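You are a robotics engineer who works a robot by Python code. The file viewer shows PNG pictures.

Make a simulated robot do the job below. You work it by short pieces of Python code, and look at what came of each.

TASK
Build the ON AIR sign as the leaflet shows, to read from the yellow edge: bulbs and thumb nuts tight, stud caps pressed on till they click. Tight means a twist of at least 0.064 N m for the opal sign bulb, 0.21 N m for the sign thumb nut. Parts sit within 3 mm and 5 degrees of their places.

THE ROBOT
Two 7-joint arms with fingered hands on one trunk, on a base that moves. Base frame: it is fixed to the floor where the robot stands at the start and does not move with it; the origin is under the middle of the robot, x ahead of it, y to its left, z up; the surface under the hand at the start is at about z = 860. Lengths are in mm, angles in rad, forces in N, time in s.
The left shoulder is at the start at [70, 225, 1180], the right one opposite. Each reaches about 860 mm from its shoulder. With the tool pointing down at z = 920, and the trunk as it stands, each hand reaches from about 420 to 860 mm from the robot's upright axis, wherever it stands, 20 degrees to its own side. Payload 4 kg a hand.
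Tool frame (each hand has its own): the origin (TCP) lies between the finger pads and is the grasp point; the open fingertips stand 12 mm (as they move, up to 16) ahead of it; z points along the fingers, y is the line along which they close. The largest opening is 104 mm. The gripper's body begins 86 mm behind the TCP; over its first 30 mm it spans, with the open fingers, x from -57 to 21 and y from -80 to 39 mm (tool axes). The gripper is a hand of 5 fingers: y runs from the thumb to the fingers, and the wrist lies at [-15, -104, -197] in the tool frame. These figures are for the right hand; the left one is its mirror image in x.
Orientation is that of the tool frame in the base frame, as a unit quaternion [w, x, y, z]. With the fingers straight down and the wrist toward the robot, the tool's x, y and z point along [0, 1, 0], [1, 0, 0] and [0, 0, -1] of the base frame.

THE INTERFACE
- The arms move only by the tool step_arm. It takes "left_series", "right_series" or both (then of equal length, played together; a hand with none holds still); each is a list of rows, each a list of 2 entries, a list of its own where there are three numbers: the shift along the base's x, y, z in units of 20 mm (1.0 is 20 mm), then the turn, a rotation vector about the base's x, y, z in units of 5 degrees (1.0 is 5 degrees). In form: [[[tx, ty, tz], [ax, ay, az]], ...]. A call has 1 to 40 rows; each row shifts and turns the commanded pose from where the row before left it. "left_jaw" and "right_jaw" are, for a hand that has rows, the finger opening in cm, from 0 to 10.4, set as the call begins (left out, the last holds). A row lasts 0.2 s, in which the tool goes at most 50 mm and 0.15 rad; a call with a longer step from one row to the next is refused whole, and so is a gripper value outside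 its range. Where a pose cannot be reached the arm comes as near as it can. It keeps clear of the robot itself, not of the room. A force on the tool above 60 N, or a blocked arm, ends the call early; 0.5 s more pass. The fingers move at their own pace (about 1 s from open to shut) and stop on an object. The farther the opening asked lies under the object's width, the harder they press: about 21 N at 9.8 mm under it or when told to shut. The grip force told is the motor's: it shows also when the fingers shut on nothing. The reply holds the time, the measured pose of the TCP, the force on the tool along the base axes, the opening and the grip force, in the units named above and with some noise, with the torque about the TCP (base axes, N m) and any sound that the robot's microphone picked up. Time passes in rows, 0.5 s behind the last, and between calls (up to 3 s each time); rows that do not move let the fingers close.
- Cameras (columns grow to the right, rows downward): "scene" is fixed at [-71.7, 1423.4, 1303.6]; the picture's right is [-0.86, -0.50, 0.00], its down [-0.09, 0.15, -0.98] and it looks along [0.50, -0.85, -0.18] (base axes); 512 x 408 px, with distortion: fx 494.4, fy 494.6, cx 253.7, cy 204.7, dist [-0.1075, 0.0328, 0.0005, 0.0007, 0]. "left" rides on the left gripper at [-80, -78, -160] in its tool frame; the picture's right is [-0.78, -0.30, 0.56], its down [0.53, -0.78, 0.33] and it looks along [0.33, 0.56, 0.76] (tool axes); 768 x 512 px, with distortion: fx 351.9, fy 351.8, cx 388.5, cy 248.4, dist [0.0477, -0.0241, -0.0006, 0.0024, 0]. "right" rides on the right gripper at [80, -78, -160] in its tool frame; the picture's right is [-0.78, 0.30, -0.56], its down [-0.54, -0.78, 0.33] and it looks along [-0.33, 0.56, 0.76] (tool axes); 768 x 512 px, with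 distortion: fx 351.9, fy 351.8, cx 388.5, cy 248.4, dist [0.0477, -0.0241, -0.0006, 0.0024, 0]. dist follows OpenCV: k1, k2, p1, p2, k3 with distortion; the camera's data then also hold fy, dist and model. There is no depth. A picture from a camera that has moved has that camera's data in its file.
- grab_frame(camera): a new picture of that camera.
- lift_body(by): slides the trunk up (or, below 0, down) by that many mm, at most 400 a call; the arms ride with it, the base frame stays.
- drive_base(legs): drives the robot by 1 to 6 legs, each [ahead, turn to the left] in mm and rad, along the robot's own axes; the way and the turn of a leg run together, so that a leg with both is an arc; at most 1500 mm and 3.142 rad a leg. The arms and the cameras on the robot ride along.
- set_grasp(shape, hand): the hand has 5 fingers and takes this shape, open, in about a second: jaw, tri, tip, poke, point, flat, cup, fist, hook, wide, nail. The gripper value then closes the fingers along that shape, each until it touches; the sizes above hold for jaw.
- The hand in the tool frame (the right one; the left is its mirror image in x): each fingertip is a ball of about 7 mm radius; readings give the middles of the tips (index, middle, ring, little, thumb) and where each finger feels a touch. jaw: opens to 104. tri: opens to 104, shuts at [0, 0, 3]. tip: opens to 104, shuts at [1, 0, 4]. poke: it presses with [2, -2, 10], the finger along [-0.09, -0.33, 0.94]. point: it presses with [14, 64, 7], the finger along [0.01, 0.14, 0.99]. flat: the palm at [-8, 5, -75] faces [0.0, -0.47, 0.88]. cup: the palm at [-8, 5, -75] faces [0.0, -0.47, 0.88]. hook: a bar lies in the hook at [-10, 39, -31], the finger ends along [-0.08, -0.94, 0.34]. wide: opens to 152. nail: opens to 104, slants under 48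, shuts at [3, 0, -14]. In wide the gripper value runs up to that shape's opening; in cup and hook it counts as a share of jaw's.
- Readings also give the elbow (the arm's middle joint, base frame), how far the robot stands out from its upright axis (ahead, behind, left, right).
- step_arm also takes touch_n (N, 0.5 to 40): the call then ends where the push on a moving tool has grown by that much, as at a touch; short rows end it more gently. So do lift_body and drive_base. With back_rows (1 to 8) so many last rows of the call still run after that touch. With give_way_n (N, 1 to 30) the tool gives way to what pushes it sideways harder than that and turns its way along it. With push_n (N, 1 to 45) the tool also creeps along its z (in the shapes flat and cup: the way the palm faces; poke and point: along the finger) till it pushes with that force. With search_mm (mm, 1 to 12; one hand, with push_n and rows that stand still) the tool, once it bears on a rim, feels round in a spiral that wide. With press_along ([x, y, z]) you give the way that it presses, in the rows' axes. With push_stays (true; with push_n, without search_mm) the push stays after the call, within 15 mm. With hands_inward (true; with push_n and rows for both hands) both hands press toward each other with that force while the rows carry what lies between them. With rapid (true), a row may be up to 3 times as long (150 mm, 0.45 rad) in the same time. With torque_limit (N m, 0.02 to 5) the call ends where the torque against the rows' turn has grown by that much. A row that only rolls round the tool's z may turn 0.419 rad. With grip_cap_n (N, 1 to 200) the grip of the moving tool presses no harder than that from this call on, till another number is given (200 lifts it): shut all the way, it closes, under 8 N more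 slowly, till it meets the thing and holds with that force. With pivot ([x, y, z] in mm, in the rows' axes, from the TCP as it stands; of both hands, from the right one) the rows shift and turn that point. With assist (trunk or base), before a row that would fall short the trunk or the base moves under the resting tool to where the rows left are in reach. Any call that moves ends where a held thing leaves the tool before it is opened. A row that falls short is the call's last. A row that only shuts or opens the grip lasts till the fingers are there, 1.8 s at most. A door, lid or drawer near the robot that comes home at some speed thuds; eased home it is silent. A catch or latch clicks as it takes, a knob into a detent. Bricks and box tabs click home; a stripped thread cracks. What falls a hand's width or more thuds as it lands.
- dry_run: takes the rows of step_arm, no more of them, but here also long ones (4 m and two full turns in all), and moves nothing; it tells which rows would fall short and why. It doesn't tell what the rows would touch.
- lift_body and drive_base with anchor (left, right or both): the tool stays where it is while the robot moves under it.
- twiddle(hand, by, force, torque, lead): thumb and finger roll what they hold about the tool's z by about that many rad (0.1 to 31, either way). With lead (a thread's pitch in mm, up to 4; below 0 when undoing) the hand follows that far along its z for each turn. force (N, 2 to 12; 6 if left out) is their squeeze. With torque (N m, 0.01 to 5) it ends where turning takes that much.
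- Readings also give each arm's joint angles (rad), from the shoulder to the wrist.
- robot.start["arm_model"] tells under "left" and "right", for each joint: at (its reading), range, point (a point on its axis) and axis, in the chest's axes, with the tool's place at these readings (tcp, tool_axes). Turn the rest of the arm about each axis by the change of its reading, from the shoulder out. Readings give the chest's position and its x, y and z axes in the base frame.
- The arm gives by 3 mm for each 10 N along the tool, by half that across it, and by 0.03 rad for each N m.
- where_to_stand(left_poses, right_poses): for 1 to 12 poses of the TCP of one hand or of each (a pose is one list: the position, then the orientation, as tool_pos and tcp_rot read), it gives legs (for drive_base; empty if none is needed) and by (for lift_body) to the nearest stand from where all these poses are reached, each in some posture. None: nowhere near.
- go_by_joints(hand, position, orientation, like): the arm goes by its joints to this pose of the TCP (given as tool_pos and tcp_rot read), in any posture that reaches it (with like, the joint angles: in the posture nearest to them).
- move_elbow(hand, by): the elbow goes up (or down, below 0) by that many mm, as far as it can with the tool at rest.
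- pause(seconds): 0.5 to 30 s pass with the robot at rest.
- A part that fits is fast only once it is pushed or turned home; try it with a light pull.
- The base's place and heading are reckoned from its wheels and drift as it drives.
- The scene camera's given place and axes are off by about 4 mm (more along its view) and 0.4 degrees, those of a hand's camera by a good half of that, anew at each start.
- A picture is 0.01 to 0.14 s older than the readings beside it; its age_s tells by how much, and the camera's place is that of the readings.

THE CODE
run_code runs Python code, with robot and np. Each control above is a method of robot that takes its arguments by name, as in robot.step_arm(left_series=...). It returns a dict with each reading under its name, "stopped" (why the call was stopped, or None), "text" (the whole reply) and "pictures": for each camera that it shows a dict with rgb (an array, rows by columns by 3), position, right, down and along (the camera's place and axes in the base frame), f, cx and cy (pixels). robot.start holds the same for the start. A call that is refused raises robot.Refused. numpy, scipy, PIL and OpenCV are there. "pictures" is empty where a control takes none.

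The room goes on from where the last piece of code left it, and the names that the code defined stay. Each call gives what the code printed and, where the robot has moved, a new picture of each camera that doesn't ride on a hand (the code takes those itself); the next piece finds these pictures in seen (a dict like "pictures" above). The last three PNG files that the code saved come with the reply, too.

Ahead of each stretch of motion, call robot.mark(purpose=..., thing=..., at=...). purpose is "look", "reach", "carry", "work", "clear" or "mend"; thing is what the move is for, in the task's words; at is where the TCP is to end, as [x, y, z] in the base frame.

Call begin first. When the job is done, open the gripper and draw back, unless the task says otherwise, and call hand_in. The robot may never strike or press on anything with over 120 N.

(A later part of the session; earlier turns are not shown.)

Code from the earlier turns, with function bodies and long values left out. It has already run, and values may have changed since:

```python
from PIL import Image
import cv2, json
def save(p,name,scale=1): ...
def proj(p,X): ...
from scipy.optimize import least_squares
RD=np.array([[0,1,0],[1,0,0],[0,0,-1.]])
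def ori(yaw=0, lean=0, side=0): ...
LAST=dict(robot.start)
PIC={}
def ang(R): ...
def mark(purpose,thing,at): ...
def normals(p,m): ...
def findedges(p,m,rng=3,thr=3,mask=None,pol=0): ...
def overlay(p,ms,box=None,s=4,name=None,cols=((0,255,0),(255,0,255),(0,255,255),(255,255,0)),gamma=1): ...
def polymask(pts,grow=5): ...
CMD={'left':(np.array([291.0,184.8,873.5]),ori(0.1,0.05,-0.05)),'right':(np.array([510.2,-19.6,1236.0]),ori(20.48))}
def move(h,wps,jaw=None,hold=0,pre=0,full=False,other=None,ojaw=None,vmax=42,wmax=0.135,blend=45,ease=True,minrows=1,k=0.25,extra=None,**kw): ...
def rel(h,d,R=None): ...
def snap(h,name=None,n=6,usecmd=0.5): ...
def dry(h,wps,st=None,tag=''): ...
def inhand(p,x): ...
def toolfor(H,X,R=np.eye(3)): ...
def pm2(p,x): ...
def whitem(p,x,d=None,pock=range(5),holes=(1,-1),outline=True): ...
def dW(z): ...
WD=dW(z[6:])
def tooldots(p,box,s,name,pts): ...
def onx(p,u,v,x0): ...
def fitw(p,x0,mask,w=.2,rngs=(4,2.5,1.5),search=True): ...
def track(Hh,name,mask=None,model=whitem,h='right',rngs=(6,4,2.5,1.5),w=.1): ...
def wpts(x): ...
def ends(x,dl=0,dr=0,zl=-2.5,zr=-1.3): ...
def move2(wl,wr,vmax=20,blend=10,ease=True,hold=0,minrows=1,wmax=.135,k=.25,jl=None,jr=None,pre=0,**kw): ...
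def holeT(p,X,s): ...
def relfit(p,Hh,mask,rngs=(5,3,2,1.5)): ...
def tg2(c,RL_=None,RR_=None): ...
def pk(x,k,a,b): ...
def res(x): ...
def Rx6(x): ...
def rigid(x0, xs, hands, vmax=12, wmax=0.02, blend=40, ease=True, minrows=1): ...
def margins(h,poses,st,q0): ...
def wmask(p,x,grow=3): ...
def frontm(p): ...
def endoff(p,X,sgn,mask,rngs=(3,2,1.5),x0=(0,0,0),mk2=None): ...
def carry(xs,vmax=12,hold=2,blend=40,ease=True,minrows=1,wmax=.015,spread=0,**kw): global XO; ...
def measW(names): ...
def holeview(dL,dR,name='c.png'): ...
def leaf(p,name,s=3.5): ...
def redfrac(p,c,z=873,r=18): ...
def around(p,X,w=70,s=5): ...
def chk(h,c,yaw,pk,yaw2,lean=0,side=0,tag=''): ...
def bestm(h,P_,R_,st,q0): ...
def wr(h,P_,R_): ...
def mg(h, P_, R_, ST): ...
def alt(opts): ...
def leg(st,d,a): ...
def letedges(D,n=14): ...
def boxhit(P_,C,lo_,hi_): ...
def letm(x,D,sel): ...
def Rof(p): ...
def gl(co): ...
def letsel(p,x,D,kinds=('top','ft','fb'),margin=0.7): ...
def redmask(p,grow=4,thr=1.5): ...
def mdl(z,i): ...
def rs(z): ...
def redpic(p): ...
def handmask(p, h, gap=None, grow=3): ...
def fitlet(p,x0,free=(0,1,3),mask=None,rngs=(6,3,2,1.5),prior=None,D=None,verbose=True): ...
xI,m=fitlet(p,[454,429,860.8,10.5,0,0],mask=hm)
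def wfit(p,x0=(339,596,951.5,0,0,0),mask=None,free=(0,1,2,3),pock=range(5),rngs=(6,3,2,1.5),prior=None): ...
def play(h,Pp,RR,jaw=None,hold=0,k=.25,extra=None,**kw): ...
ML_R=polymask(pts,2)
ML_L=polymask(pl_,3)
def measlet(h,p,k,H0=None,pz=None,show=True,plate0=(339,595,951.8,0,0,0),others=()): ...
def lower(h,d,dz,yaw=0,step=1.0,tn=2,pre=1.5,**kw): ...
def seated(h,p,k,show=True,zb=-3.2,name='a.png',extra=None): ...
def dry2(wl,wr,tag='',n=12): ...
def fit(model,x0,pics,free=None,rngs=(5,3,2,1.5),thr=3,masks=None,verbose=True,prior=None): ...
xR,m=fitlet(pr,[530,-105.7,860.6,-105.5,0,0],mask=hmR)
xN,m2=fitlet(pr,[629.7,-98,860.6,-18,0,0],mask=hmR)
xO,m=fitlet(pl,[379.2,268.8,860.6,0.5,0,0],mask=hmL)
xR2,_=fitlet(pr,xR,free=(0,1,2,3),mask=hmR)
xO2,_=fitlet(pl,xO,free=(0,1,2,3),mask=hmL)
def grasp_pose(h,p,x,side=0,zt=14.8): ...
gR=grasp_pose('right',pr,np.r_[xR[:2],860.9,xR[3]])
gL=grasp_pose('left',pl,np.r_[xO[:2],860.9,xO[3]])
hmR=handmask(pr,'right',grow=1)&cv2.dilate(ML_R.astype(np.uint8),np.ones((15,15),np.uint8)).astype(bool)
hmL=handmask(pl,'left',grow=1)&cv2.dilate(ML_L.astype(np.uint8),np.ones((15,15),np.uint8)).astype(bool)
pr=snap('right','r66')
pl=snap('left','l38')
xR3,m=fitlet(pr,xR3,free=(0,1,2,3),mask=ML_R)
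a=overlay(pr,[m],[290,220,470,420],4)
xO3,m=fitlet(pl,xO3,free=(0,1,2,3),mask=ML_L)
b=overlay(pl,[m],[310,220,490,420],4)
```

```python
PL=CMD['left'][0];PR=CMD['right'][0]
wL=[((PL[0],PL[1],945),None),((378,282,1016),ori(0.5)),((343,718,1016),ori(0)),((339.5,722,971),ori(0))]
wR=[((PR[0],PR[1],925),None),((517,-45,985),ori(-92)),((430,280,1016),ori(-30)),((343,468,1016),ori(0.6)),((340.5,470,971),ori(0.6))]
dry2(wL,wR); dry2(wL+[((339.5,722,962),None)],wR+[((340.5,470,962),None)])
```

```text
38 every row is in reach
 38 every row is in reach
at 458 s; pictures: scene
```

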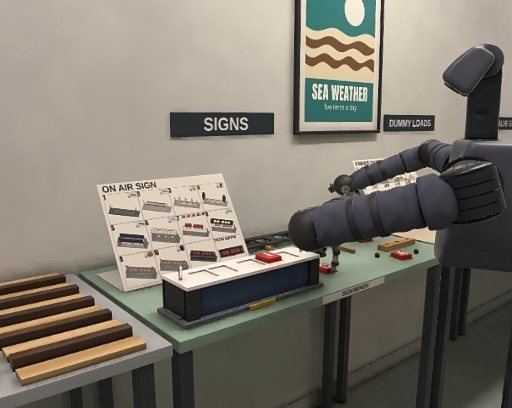

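```python
mark('carry','letters O and R',(340.5,470,971))
r=move2(wL,wR,vmax=40,blend=22,hold=2)
pr=snap('right','r67');pl=snap('left','l39')
save(pl,'c.png',1.5)
xl,xwl,pcl,Hl=measlet('left',pl,0,H0=(np.array([-0.4,-.6,14.9]),RD.T)); import shutil; shutil.copy('a.png','b.png')
def letmask(p,k,xw,grow=3):
    pc=Rx6(xw)@[0,WD['o'][k],0]+xw[:3]; P_=np.array([[a*30.5,b*24.5,0] for a in(-1,1) for b in(-1,1)]+[[a*26.5,b*22,10.6] for a in(-1,1) for b in(-1,1)])+pc
    return polymask(cv2.convexHull(proj(p,P_).astype(np.int32))[:,0],grow)
xr,xwr,pcr,Hr=measlet('right',pr,4,H0=(np.array([-0.2,-1.8,14.8]),RD.T))
```

```text
(far from the command: [ 3.4 -1.3 -1. ] [-0.3   0.17 -0.43] )
   left_touch: [[-0.4, 24.8, 3.4], -, -, -, [0.1, -27.2, 3.4]]
   right_touch: [[-1.1, 24.3, 4.4], -, -, -, [-0.9, -28.6, 3.5]]
left W [339.2 721.2 968.9] [-0.12 -0.15  0.05] cmd [339.5 722.1 970.3] [-0.03 -0.04  0.01] F [-0.8  0.4  0.2] T [ 0.016 -0.015  0.   ] gap 45.5 grip 9.9 elbow [ -68.  760. 1113.] t 463.0
right W [343.8 469.4 970.4] [ 0.17 -0.17 -0.3 ] cmd [343.9 468.7 970. ] [ 0.17 -0.17 -0.3 ] F [ 0.2 -0.  -0.8] T [-0.028 -0.011 -0.03 ] gap 45.2 grip 10.3 elbow [ 359.  185. 1270.] t 463.0
fit [337.75 594.58 951.27  -0.13  -0.22   0.07] n [218] med 0.07 sd [0.04 0.03 0.09 0.03 0.1  0.06]
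fit [338.29 720.7  953.91   0.45   1.9    0.19] n [34, 19] med 0.14 sd [0.3  0.22 0.51 0.27 0.75 0.41]
  in tool [-0.51 -0.89 14.96] rel. angles [0.57 1.74 0.14]
letter - pocket [0.25 0.21 2.48] yaw 0.59 tilt [2.12 0.12]
fit [339.26 595.24 952.05  -0.06  -0.37  -0.07] n [200] med 0.17 sd [0.05 0.04 0.1  0.03 0.15 0.07]
fit [341.65 468.39 955.43  -0.4    1.73  -0.92] n [38, 14] med 0.1 sd [0.28 0.24 0.5  0.22 0.5  0.47]
  in tool [-0.96 -2.15 14.97] rel. angles [-0.56  1.56 -0.62]
letter - pocket [ 2.53 -1.63  3.24] yaw -0.33 tilt [ 2.1  -0.86]
at 463 s; pictures: scene, c.png, b.png, a.png
```

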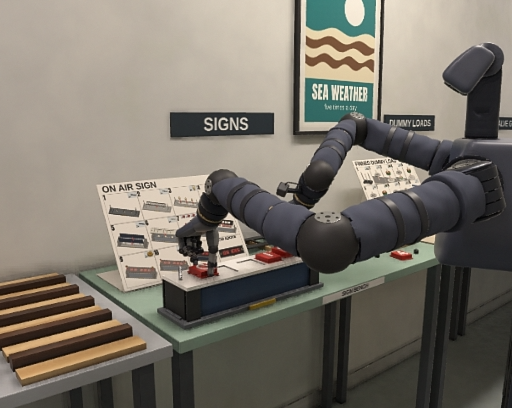

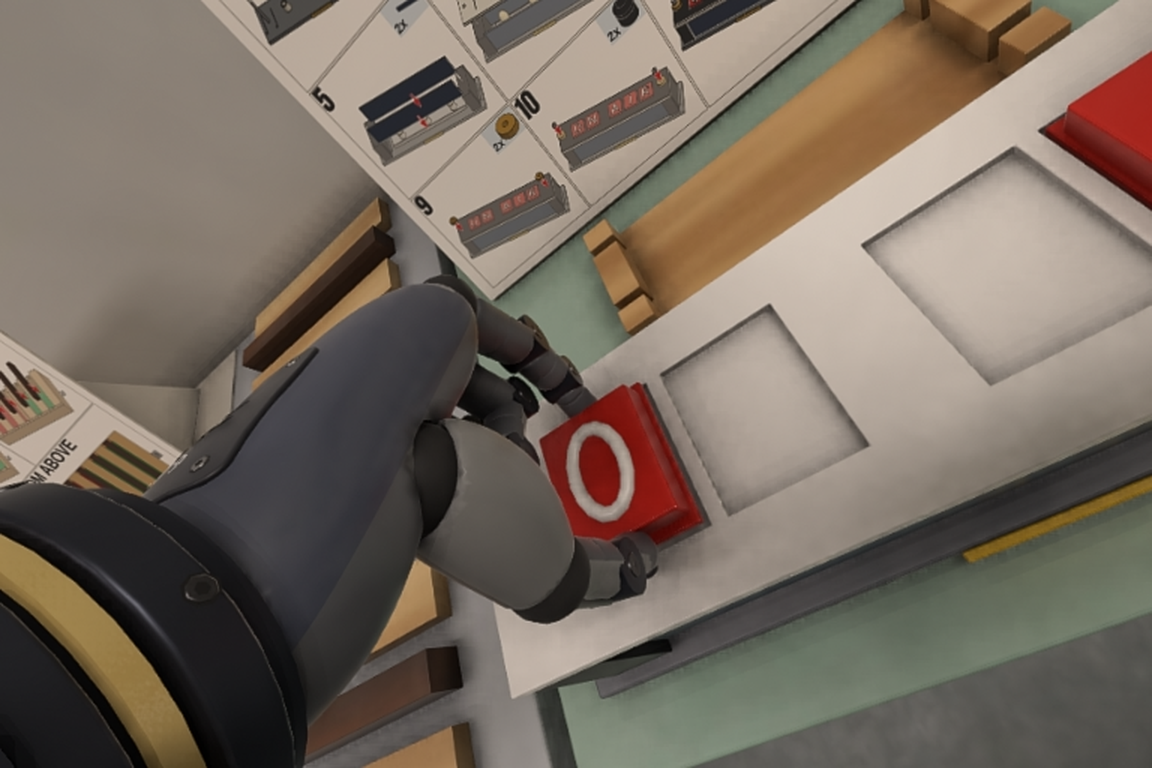

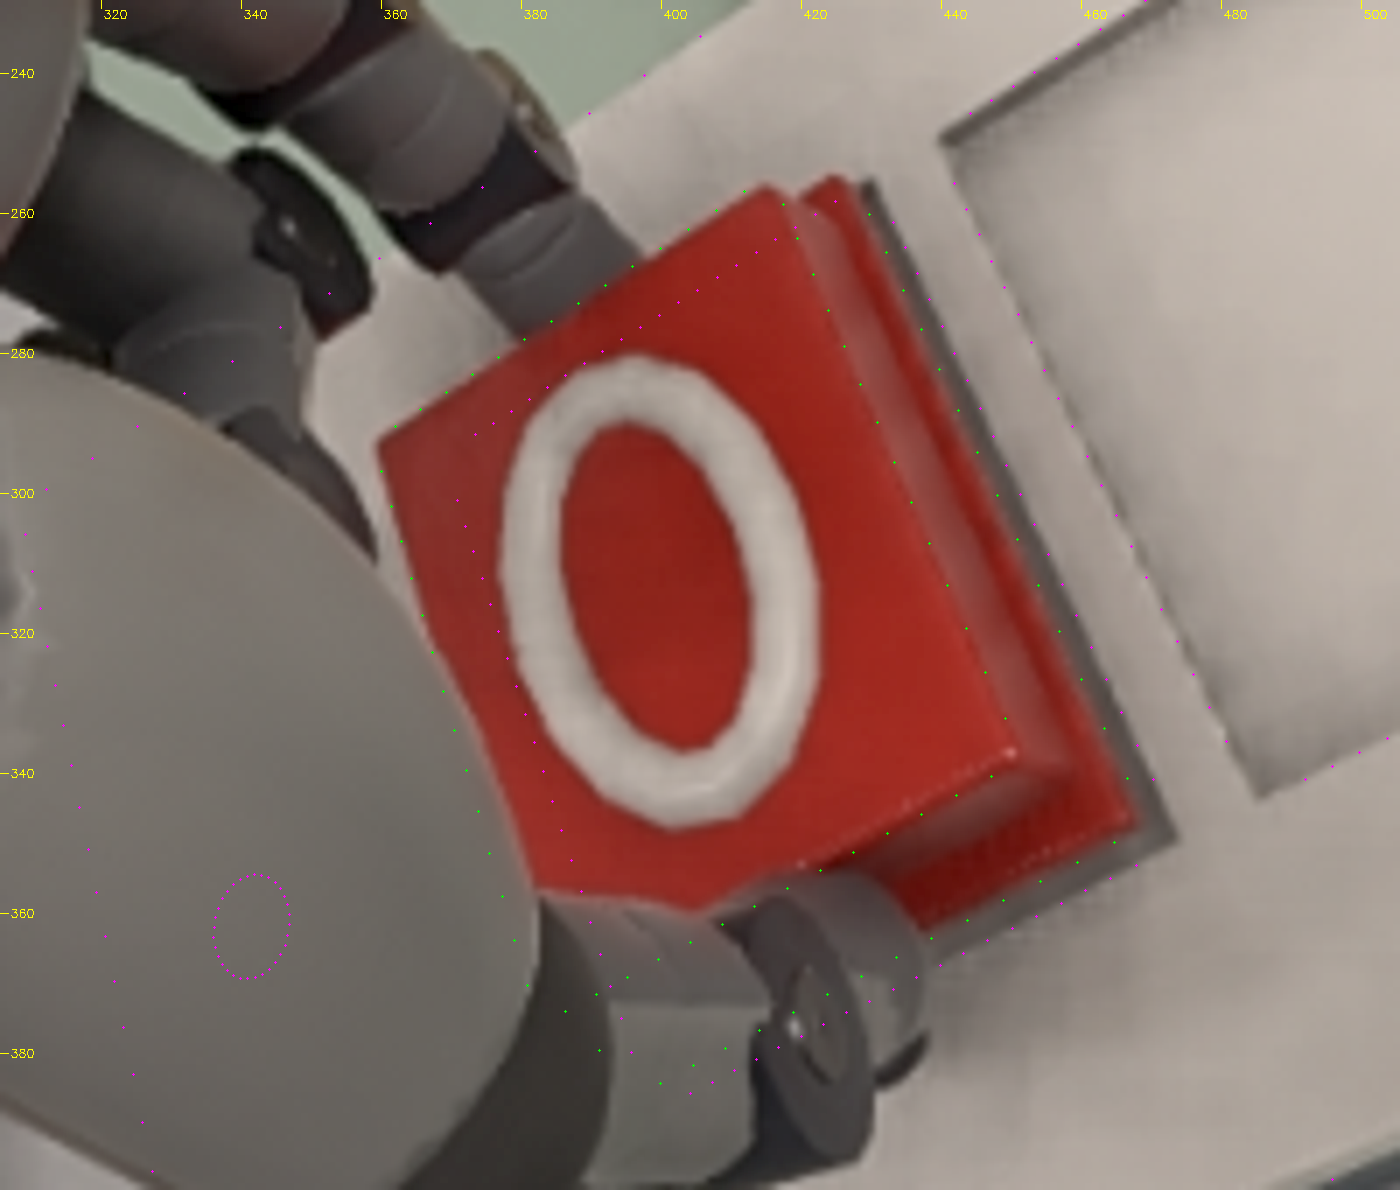

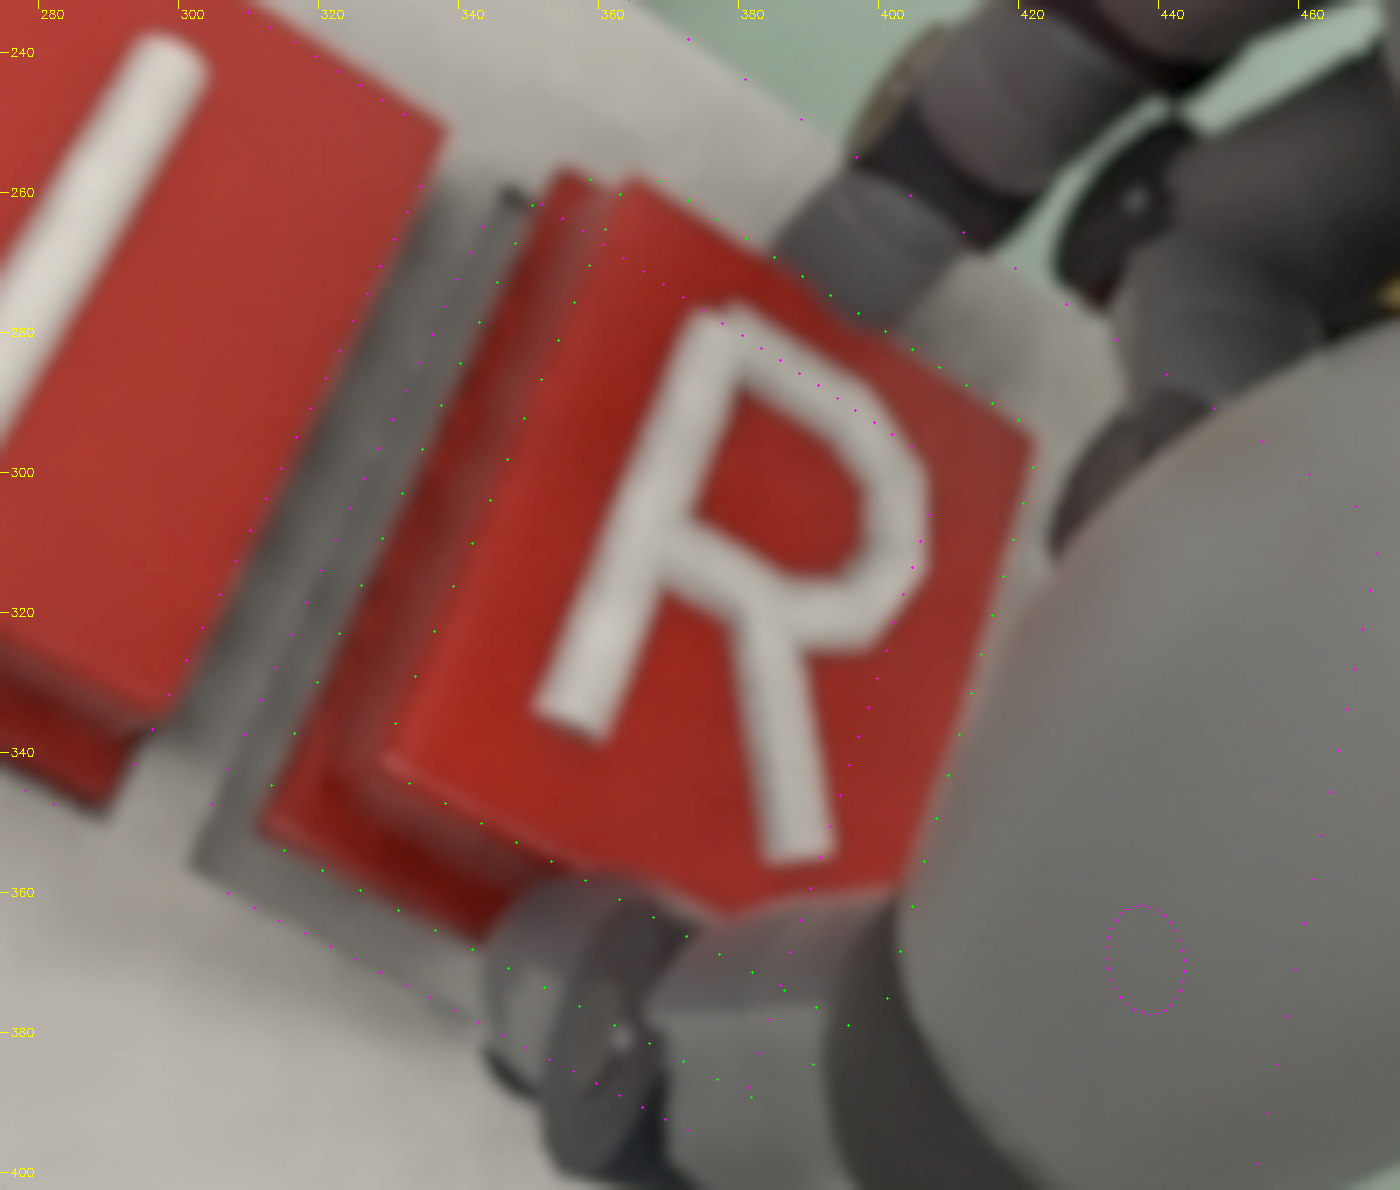

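```python
mark('carry','letter O',(339,722,963))
r=lower('left',(-0.2,-0.2),8.5,yaw=-0.2,pre=1.5,step=0.9,tn=2.5)
mark('carry','letter R',(341,470,963))
r=lower('right',(-2.5,1.6),9,pre=1.2,step=0.9,tn=2.5)
pr=snap('right','r68');pl=snap('left','l40')
xl,xwl,pcl,Hl=measlet('left',pl,0,H0=(Hl[0],RD.T)); shutil.copy('a.png','b.png')
xr,xwr,pcr,Hr=measlet('right',pr,4,H0=(Hr[0],RD.T))
```

```text
left_touch: [[-0.4, 25.1, 5.0], -, -, -, [-0.4, -28.4, 2.8]]
   right_touch: [[-0.5, 24.3, 4.3], -, -, -, [-0.9, -28.1, 3.0]]
   stopped in row 9 (left hand): the force on the tool changed by as much as was asked; the commanded pose now lies on the row's line, as far along as the tool got
left W [339.9 721.3 964.8] [-0.03 -0.02  0.01] cmd [339.5 721.7 964.9] [-0.18 -0.03  0.01] F [0.2 0.2 0.9] T [-0.021 -0.029 -0.02 ] gap 45.5 grip 9.9 elbow [ -72.  760. 1116.] t 465.4
   left_touch: [[0.6, 24.9, 5.6], -, -, -, [0.3, -28.4, 3.5]]
   right_touch: [[0.3, 25.0, 5.2], -, -, -, [-1.1, -27.4, 2.9]]
   stopped in row 11 (right hand): the force on the tool changed by as much as was asked; the commanded pose now lies on the row's line, as far along as the tool got
right W [340.7 471.2 964.1] [ 0.21 -0.12 -0.24] cmd [341.  470.4 964.4] [ 0.18 -0.16 -0.29] F [-0.3 -0.7  1.7] T [-0.053 -0.03   0.   ] gap 45.3 grip 10.0 elbow [ 358.  192. 1269.] t 468.1
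fit [338.97 595.27 950.98  -0.01  -0.27   0.06] n [217] med 0.06 sd [0.04 0.03 0.09 0.03 0.1  0.06]
fit [338.69 721.02 949.74   0.73   2.15   0.55] n [35, 19] med 0.07 sd [0.27 0.2  0.45 0.23 0.49 0.4 ]
  in tool [-0.28 -0.99 15.04] rel. angles [0.74 2.1  0.51]
letter - pocket [-0.3  -0.15 -1.37] yaw 0.74 tilt [2.42 0.48]
fit [339.01 595.07 951.97  -0.    -0.24  -0.02] n [178] med 0.16 sd [0.05 0.05 0.11 0.03 0.16 0.07]
fit [340.33 468.36 946.36   0.13   0.17  -2.32] n [36, 18] med 0.14 sd [0.34 0.26 0.6  0.27 0.58 0.5 ]
  in tool [-2.74 -0.35 17.73] rel. angles [-0.08  0.05 -2.08]
letter - pocket [ 1.33 -1.48 -5.64] yaw 0.13 tilt [ 0.4 -2.3]
at 468 s; pictures: scene, b.png, a.png
```

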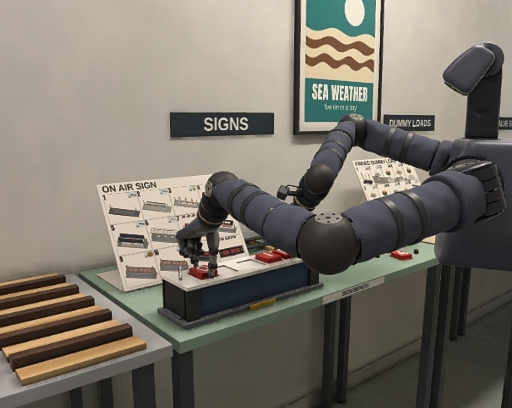

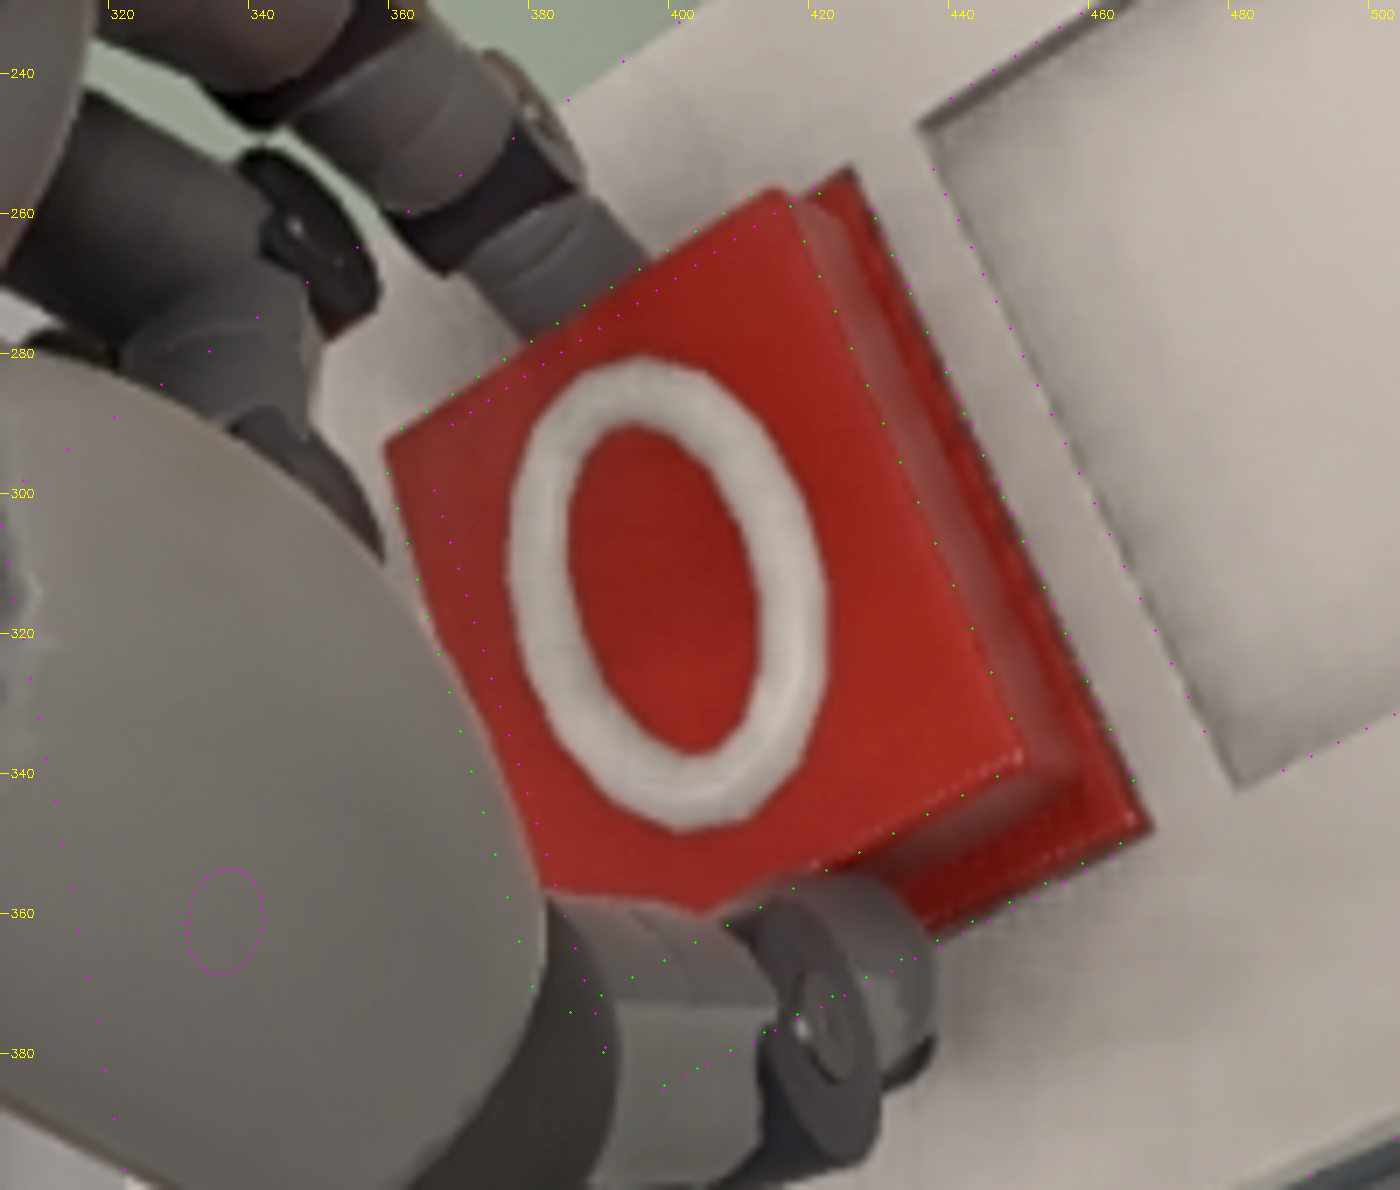

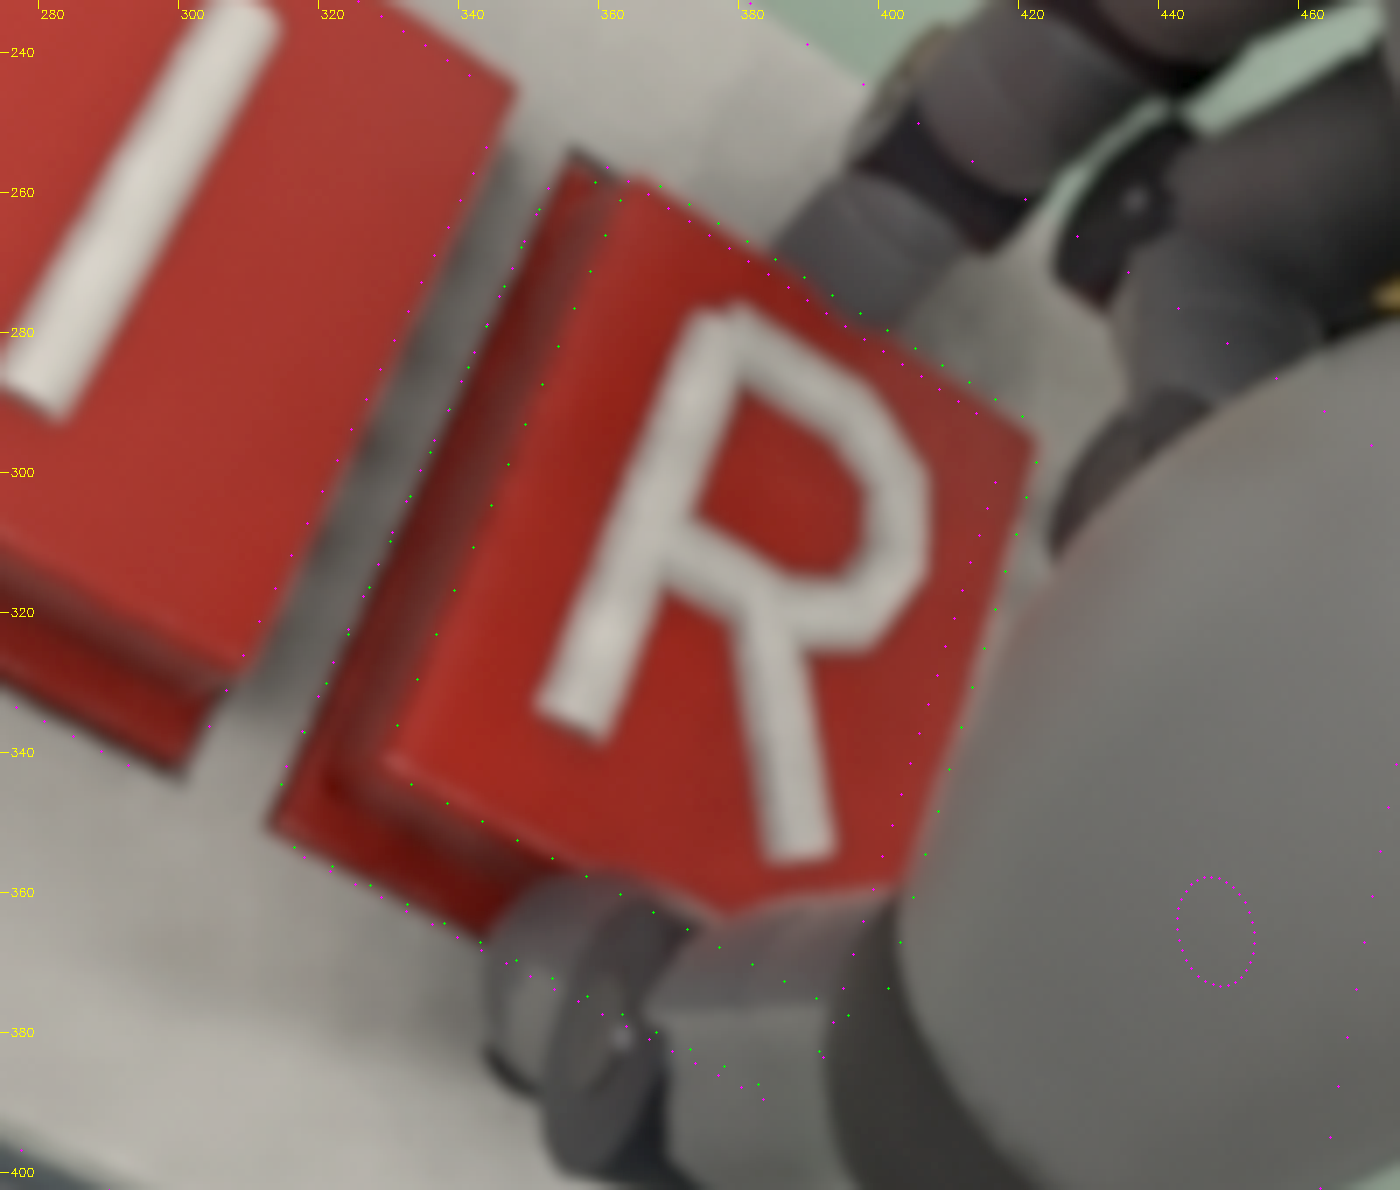

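```python
PL=CMD['left'][0];PR=CMD['right'][0]
RN=ori(-18.1,0,16)
wR=[((PR[0],PR[1],1000),None),((352,462,1018),None),((440,290,1014),ori(-6,0,6)),((620,-80,965),RN),((629.5,-99,915),RN)]
wL=[((PL[0],PL[1],1005),None),((335,745,1030),None),((320,850,1030),ori(-2,1,-12))]
dry2(wL,wR)
mark('reach','letter N',(629.5,-99,915))
r=move2(wL,wR,vmax=42,blend=22,hold=2,jl=66,jr=66,pre=2)
pr=snap('right','r69');pl=snap('left','l41'); save(pl,'b.png',2)
hmR=handmask(pr,'right')
xN,m=fitlet(pr,[629.7,-98.2,861.5,-18.1,0,0],mask=hmR); xN2,_=fitlet(pr,xN,free=(0,1,2,3),mask=hmR); inhand(pr,xN2)
overlay(pr,[m],[100,60,600,460],3,'a.png')
```

```text
38 every row is in reach
left W [ 320.5  850.1 1029.9] [ -1.77   0.8  -11.77] cmd [ 320.1  849.9 1030. ] [ -1.94   0.95 -11.94] F [-0.1 -0.7 -0.4] T [ 0.004 -0.009  0.02 ] gap 68.4 grip 0.0 elbow [ -43.  759. 1138.] t 473.7
right W [631.6 -98.3 914.7] [-18.18   0.11  15.95] cmd [630.  -99.  914.9] [-18.12   0.03  15.99] F [ 0.4 -0.5 -0.3] T [0.059 0.043 0.   ] gap 67.9 grip 0.1 elbow [ 229. -254. 1156.] t 473.7
fit [629.45 -97.43 861.5  -18.35   0.     0.  ] n [41, 17] med 0.24 sd [0.1  0.1  0.28]
fit [629.29 -97.35 862.   -18.44   0.     0.  ] n [41, 18] med 0.27 sd [0.29 0.16 0.83 0.33]
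  in tool [-14.26  -2.56  50.73] rel. angles [ -0.25   0.04 -15.95]
at 474 s; pictures: scene, b.png, a.png
```

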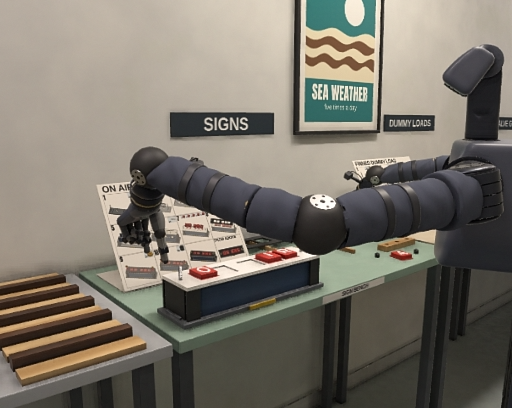

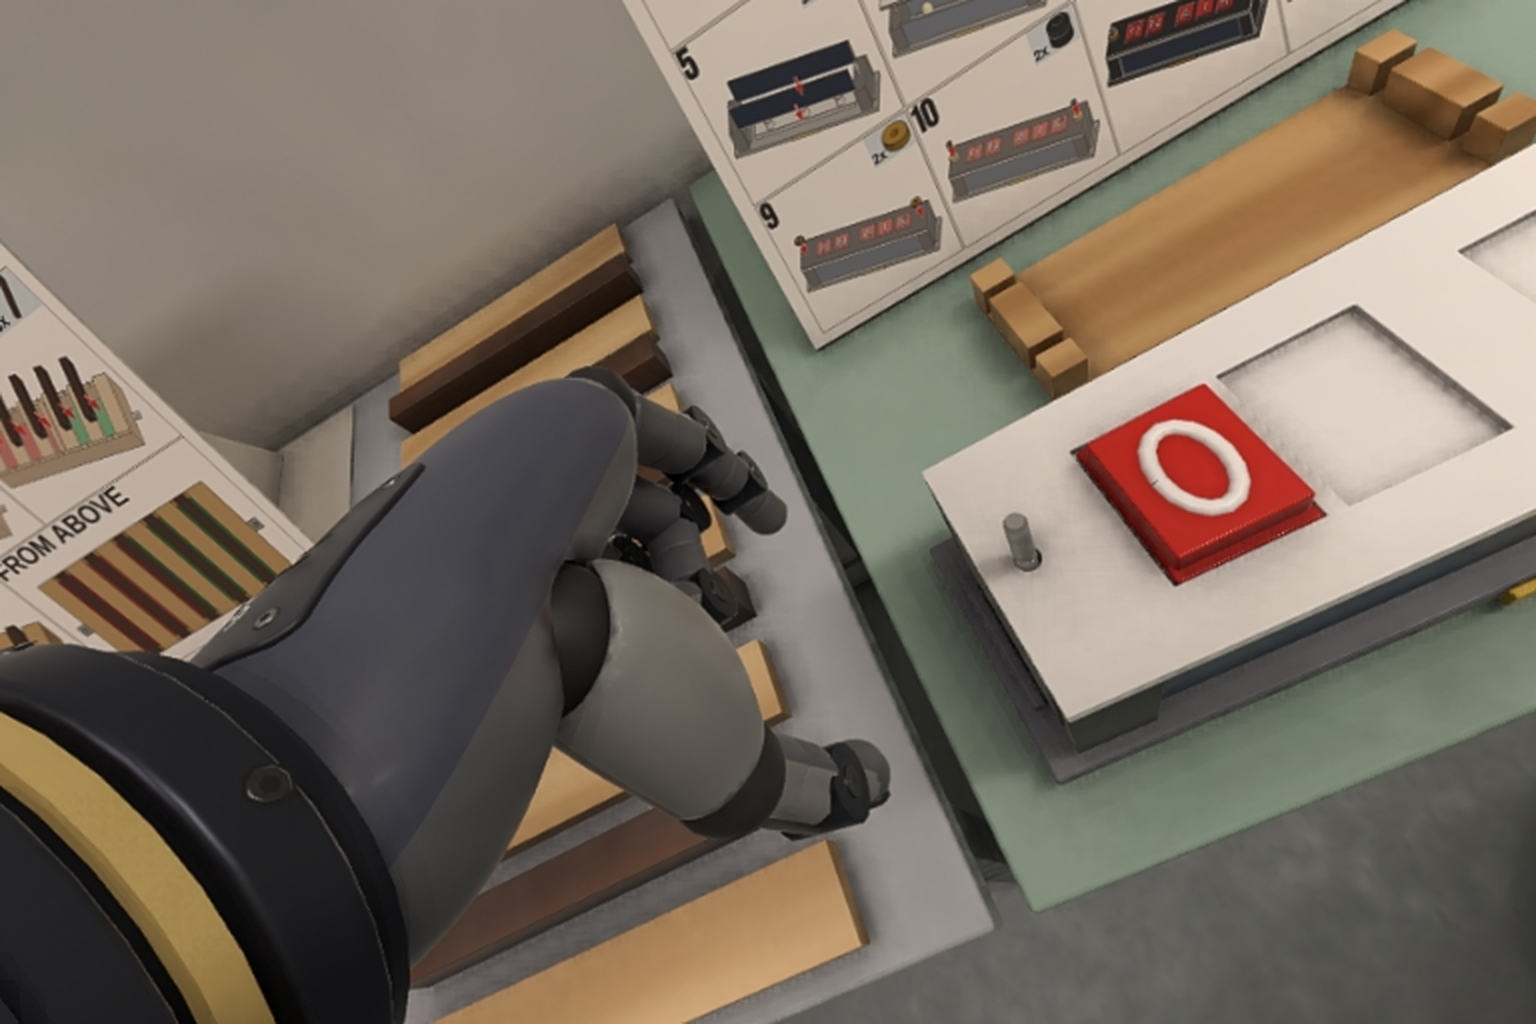

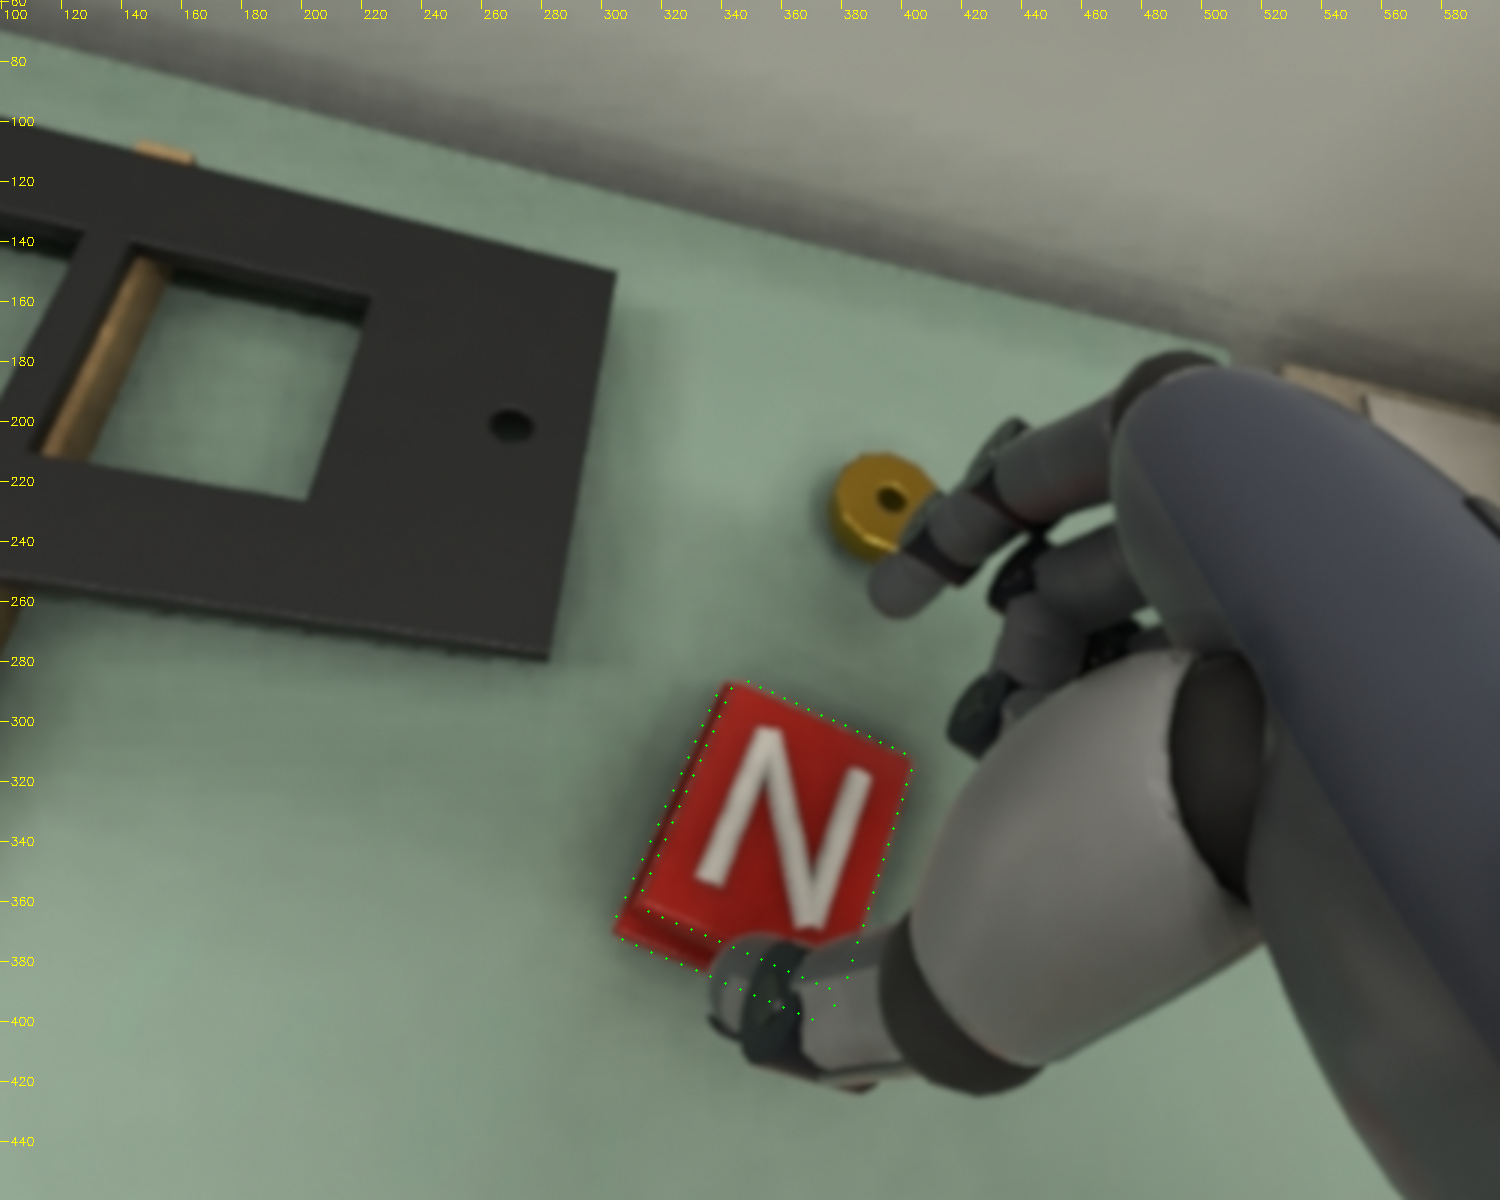

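```python
g=grasp_pose('right',pr,np.r_[xN2[:2],861.7,xN2[3]],side=16,zt=14.8); print(np.round(g[0],1))
mark('reach','letter N',g[0])
r=move('right',[(g[0]+[0,0,20],g[1]),g],vmax=16,blend=8,hold=2)
pr=snap('right','r70')
hmR=handmask(pr,'right',grow=1)&cv2.dilate(ML_R.astype(np.uint8),np.ones((15,15),np.uint8)).astype(bool)
x3,m=fitlet(pr,xN2,free=(0,1,2,3),mask=hmR); inhand(pr,x3); overlay(pr,[m],[290,220,470,420],5,'a.png')
def balls(p): 
    t=np.array(p['tips']); return [p['tp']+p['tR']@t[i] for i in (0,4)]
b=balls(pr); print('pinch middle - letter',np.round((b[0]+b[1])/2-x3[:3],1))
```

```text
[628.  -99.2 876.5]
right W [627.6 -99.5 875.9] [-18.18   0.07  15.96] cmd [627.8 -99.3 876.3] [-18.38   0.02  15.99] F [-0.5  0.1  0.9] T [ 0.026 -0.012 -0.02 ] gap 67.9 grip 0.0 elbow [ 237. -245. 1161.] t 475.3
fit [630.92 -99.48 858.1  -18.34   0.     0.  ] n [21, 20] med 0.22 sd [0.31 0.16 0.84 0.3 ]
  in tool [-3.88  3.15 17.46] rel. angles [ -0.15   0.03 -15.96]
pinch middle - letter [-3.5  0.9 14.7]
at 475 s; pictures: scene, a.png
```

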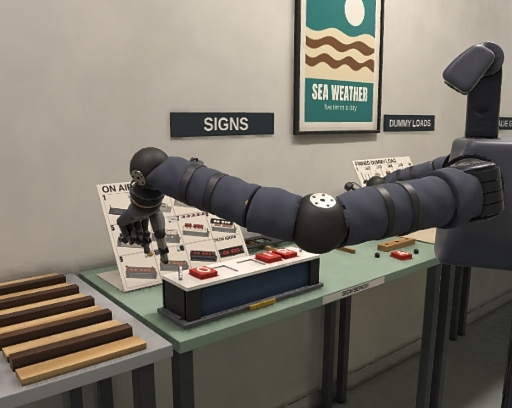

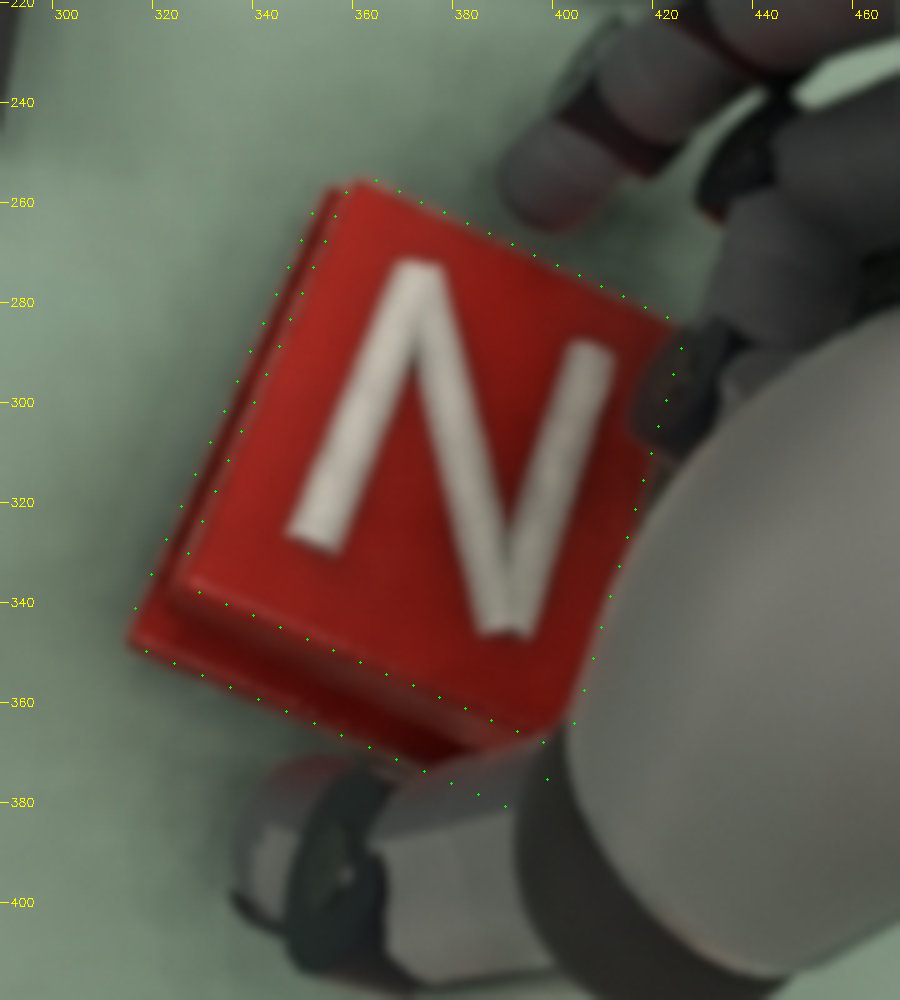

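```python
pts=np.array([(388,256),(392,246),(400,238),(407,226),(435,203),(470,195),(480,177),(500,174),(540,185),(768,320),(768,512),(615,512),(575,465),(520,375),(440,422),(420,425),(395,420),(385,425),(350,415),(336,400),(335,385),(342,374),(353,370),(374,375),(401,365),(410,334),(422,313),(415,304),(419,290),(430,282),(428,262),(418,256),(408,264),(398,267),(391,263)])
MO_R=polymask(pts,1); pl_=pts.astype(float); pl_[:,0]=2*388.5-pl_[:,0]; MO_L=polymask(pl_,2)
x3,m=fitlet(pr,xN2,free=(0,1,2,3),mask=MO_R); print('pinch middle - letter',np.round((b[0]+b[1])/2-x3[:3],1)); overlay(pr,[m],[290,220,470,420],5,'a.png')
for k,x_,mk_ in (('r58',xI,MO_R),('r65',xR,MO_R),('l37',xO,MO_L)):
    xx,_=fitlet(PIC[k],x_,free=(0,1,2,3),mask=mk_|(PIC[k]['rgb'][...,1]>140 if k=='r58' else False)); bb=balls(PIC[k]); print(k,np.round((bb[0]+bb[1])/2-xx[:3],1))
x4,_=fitlet(PIC['r69'],xN2,free=(0,1,2,3),mask=MO_R)
```

```text
fit [630.57 -99.34 859.02 -18.42   0.     0.  ] n [39, 27] med 0.28 sd [0.23 0.13 0.55 0.25]
pinch middle - letter [-3.2  0.8 13.7]
fit [456.46 429.14 859.22  10.36   0.     0.  ] n [28, 17] med 0.19 sd [0.34 0.17 0.6  0.31]
r58 [-1.5 -0.4  9. ]
fit [ 534.3  -105.46  862.06 -108.      0.      0.  ] n [37, 14] med 0.39 sd [0.26 0.16 0.48 0.32]
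r65 [-2.4 -0.7  8.4]
fit [378.52 270.65 859.07   1.06   0.     0.  ] n [36, 22] med 0.11 sd [0.21 0.17 0.43 0.21]
l37 [ 1.6 -0.6 11.2]
fit [629.11 -97.32 862.59 -18.53   0.     0.  ] n [45, 20] med 0.33 sd [0.25 0.16 0.75 0.28]
at 475 s; pictures: a.png
```

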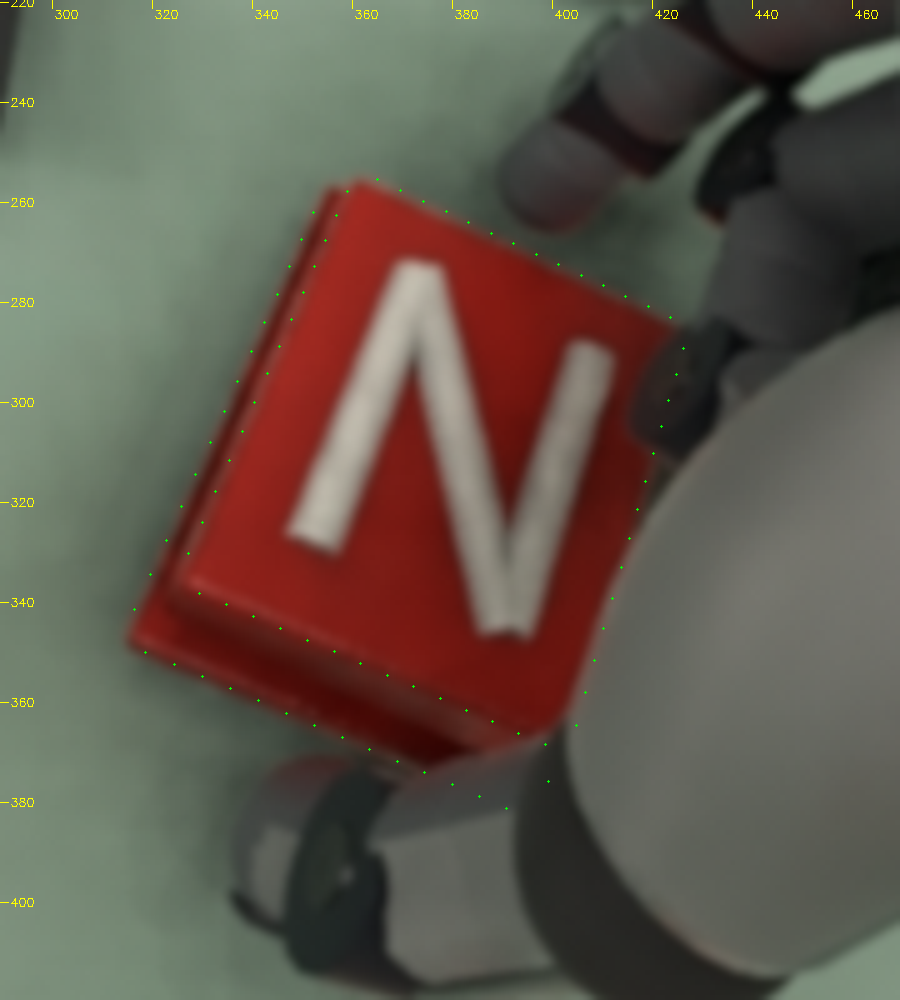

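```python
r=move('right',[rel('right',(2.2,-0.5,-1.4))],ease=False)
r=move('right',[rel('right',(0,0,0))],jaw=0,grip_cap_n=10,hold=1)
pr=snap('right','r71'); print(pr['tips'])
x3,m=fitlet(pr,x3,free=(0,1,2,3),mask=ML_R); HN=inhand(pr,x3); b=balls(pr); print('pinch middle - letter',np.round((b[0]+b[1])/2-x3[:3],1)); overlay(pr,[m],[290,220,470,420],5,'a.png')
PR=CMD['right'][0]; Pt,Rt=toolfor(HN,(339,665.2,956))
print(np.round(Pt,1),ang(Rt))
wR=[((PR[0],PR[1],925),None),((600,-40,985),None),((440,330,1018),ori(-6,0,16)),((Pt[0]+4,Pt[1]-12,1016),Rt),(Pt,Rt)]
dry('right',wR+[(Pt-[0,0,9],Rt)])
```

```text
right W [ 630.9 -100.2  875.6] [-18.13   0.15  16.03] cmd [ 630.1 -100.   875. ] [-18.32   0.05  16.  ] F [-0.4  0.9 -0.5] T [-0.029  0.021 -0.02 ] gap 67.9 grip 0.1 elbow [ 238. -244. 1163.] t 476.1
   right_touch: [[0.9, 24.2, 4.2], -, -, -, [0.0, -27.9, 3.6]]
right W [ 630.8 -100.1  875.5] [-18.13   0.14  16.03] cmd [ 630.1 -100.1  875. ] [-18.27   0.07  16.01] F [-0.4 -0.7  0.2] T [-0.039  0.018 -0.01 ] gap 47.1 grip 10.2 elbow [ 238. -244. 1163.] t 477.6
[[0.3, 28.1, 3.7], [-9.1, -4.3, -51.0], [-25.1, -7.3, -59.5], [-36.5, -8.7, -65.7], [0.4, -33.8, 3.5]]
fit [628.82 -99.04 861.61 -18.25   0.     0.  ] n [29, 18] med 0.31 sd [0.26 0.14 0.63 0.27]
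  in tool [-3.45 -2.27 13.45] rel. angles [ -0.12   0.11 -16.03]
pinch middle - letter [-0.3  1.1 10.5]
[341.2 664.8 969.9] [ 0.12  0.14 16.03]
 right every row is in reach
at 478 s; pictures: scene, a.png
```

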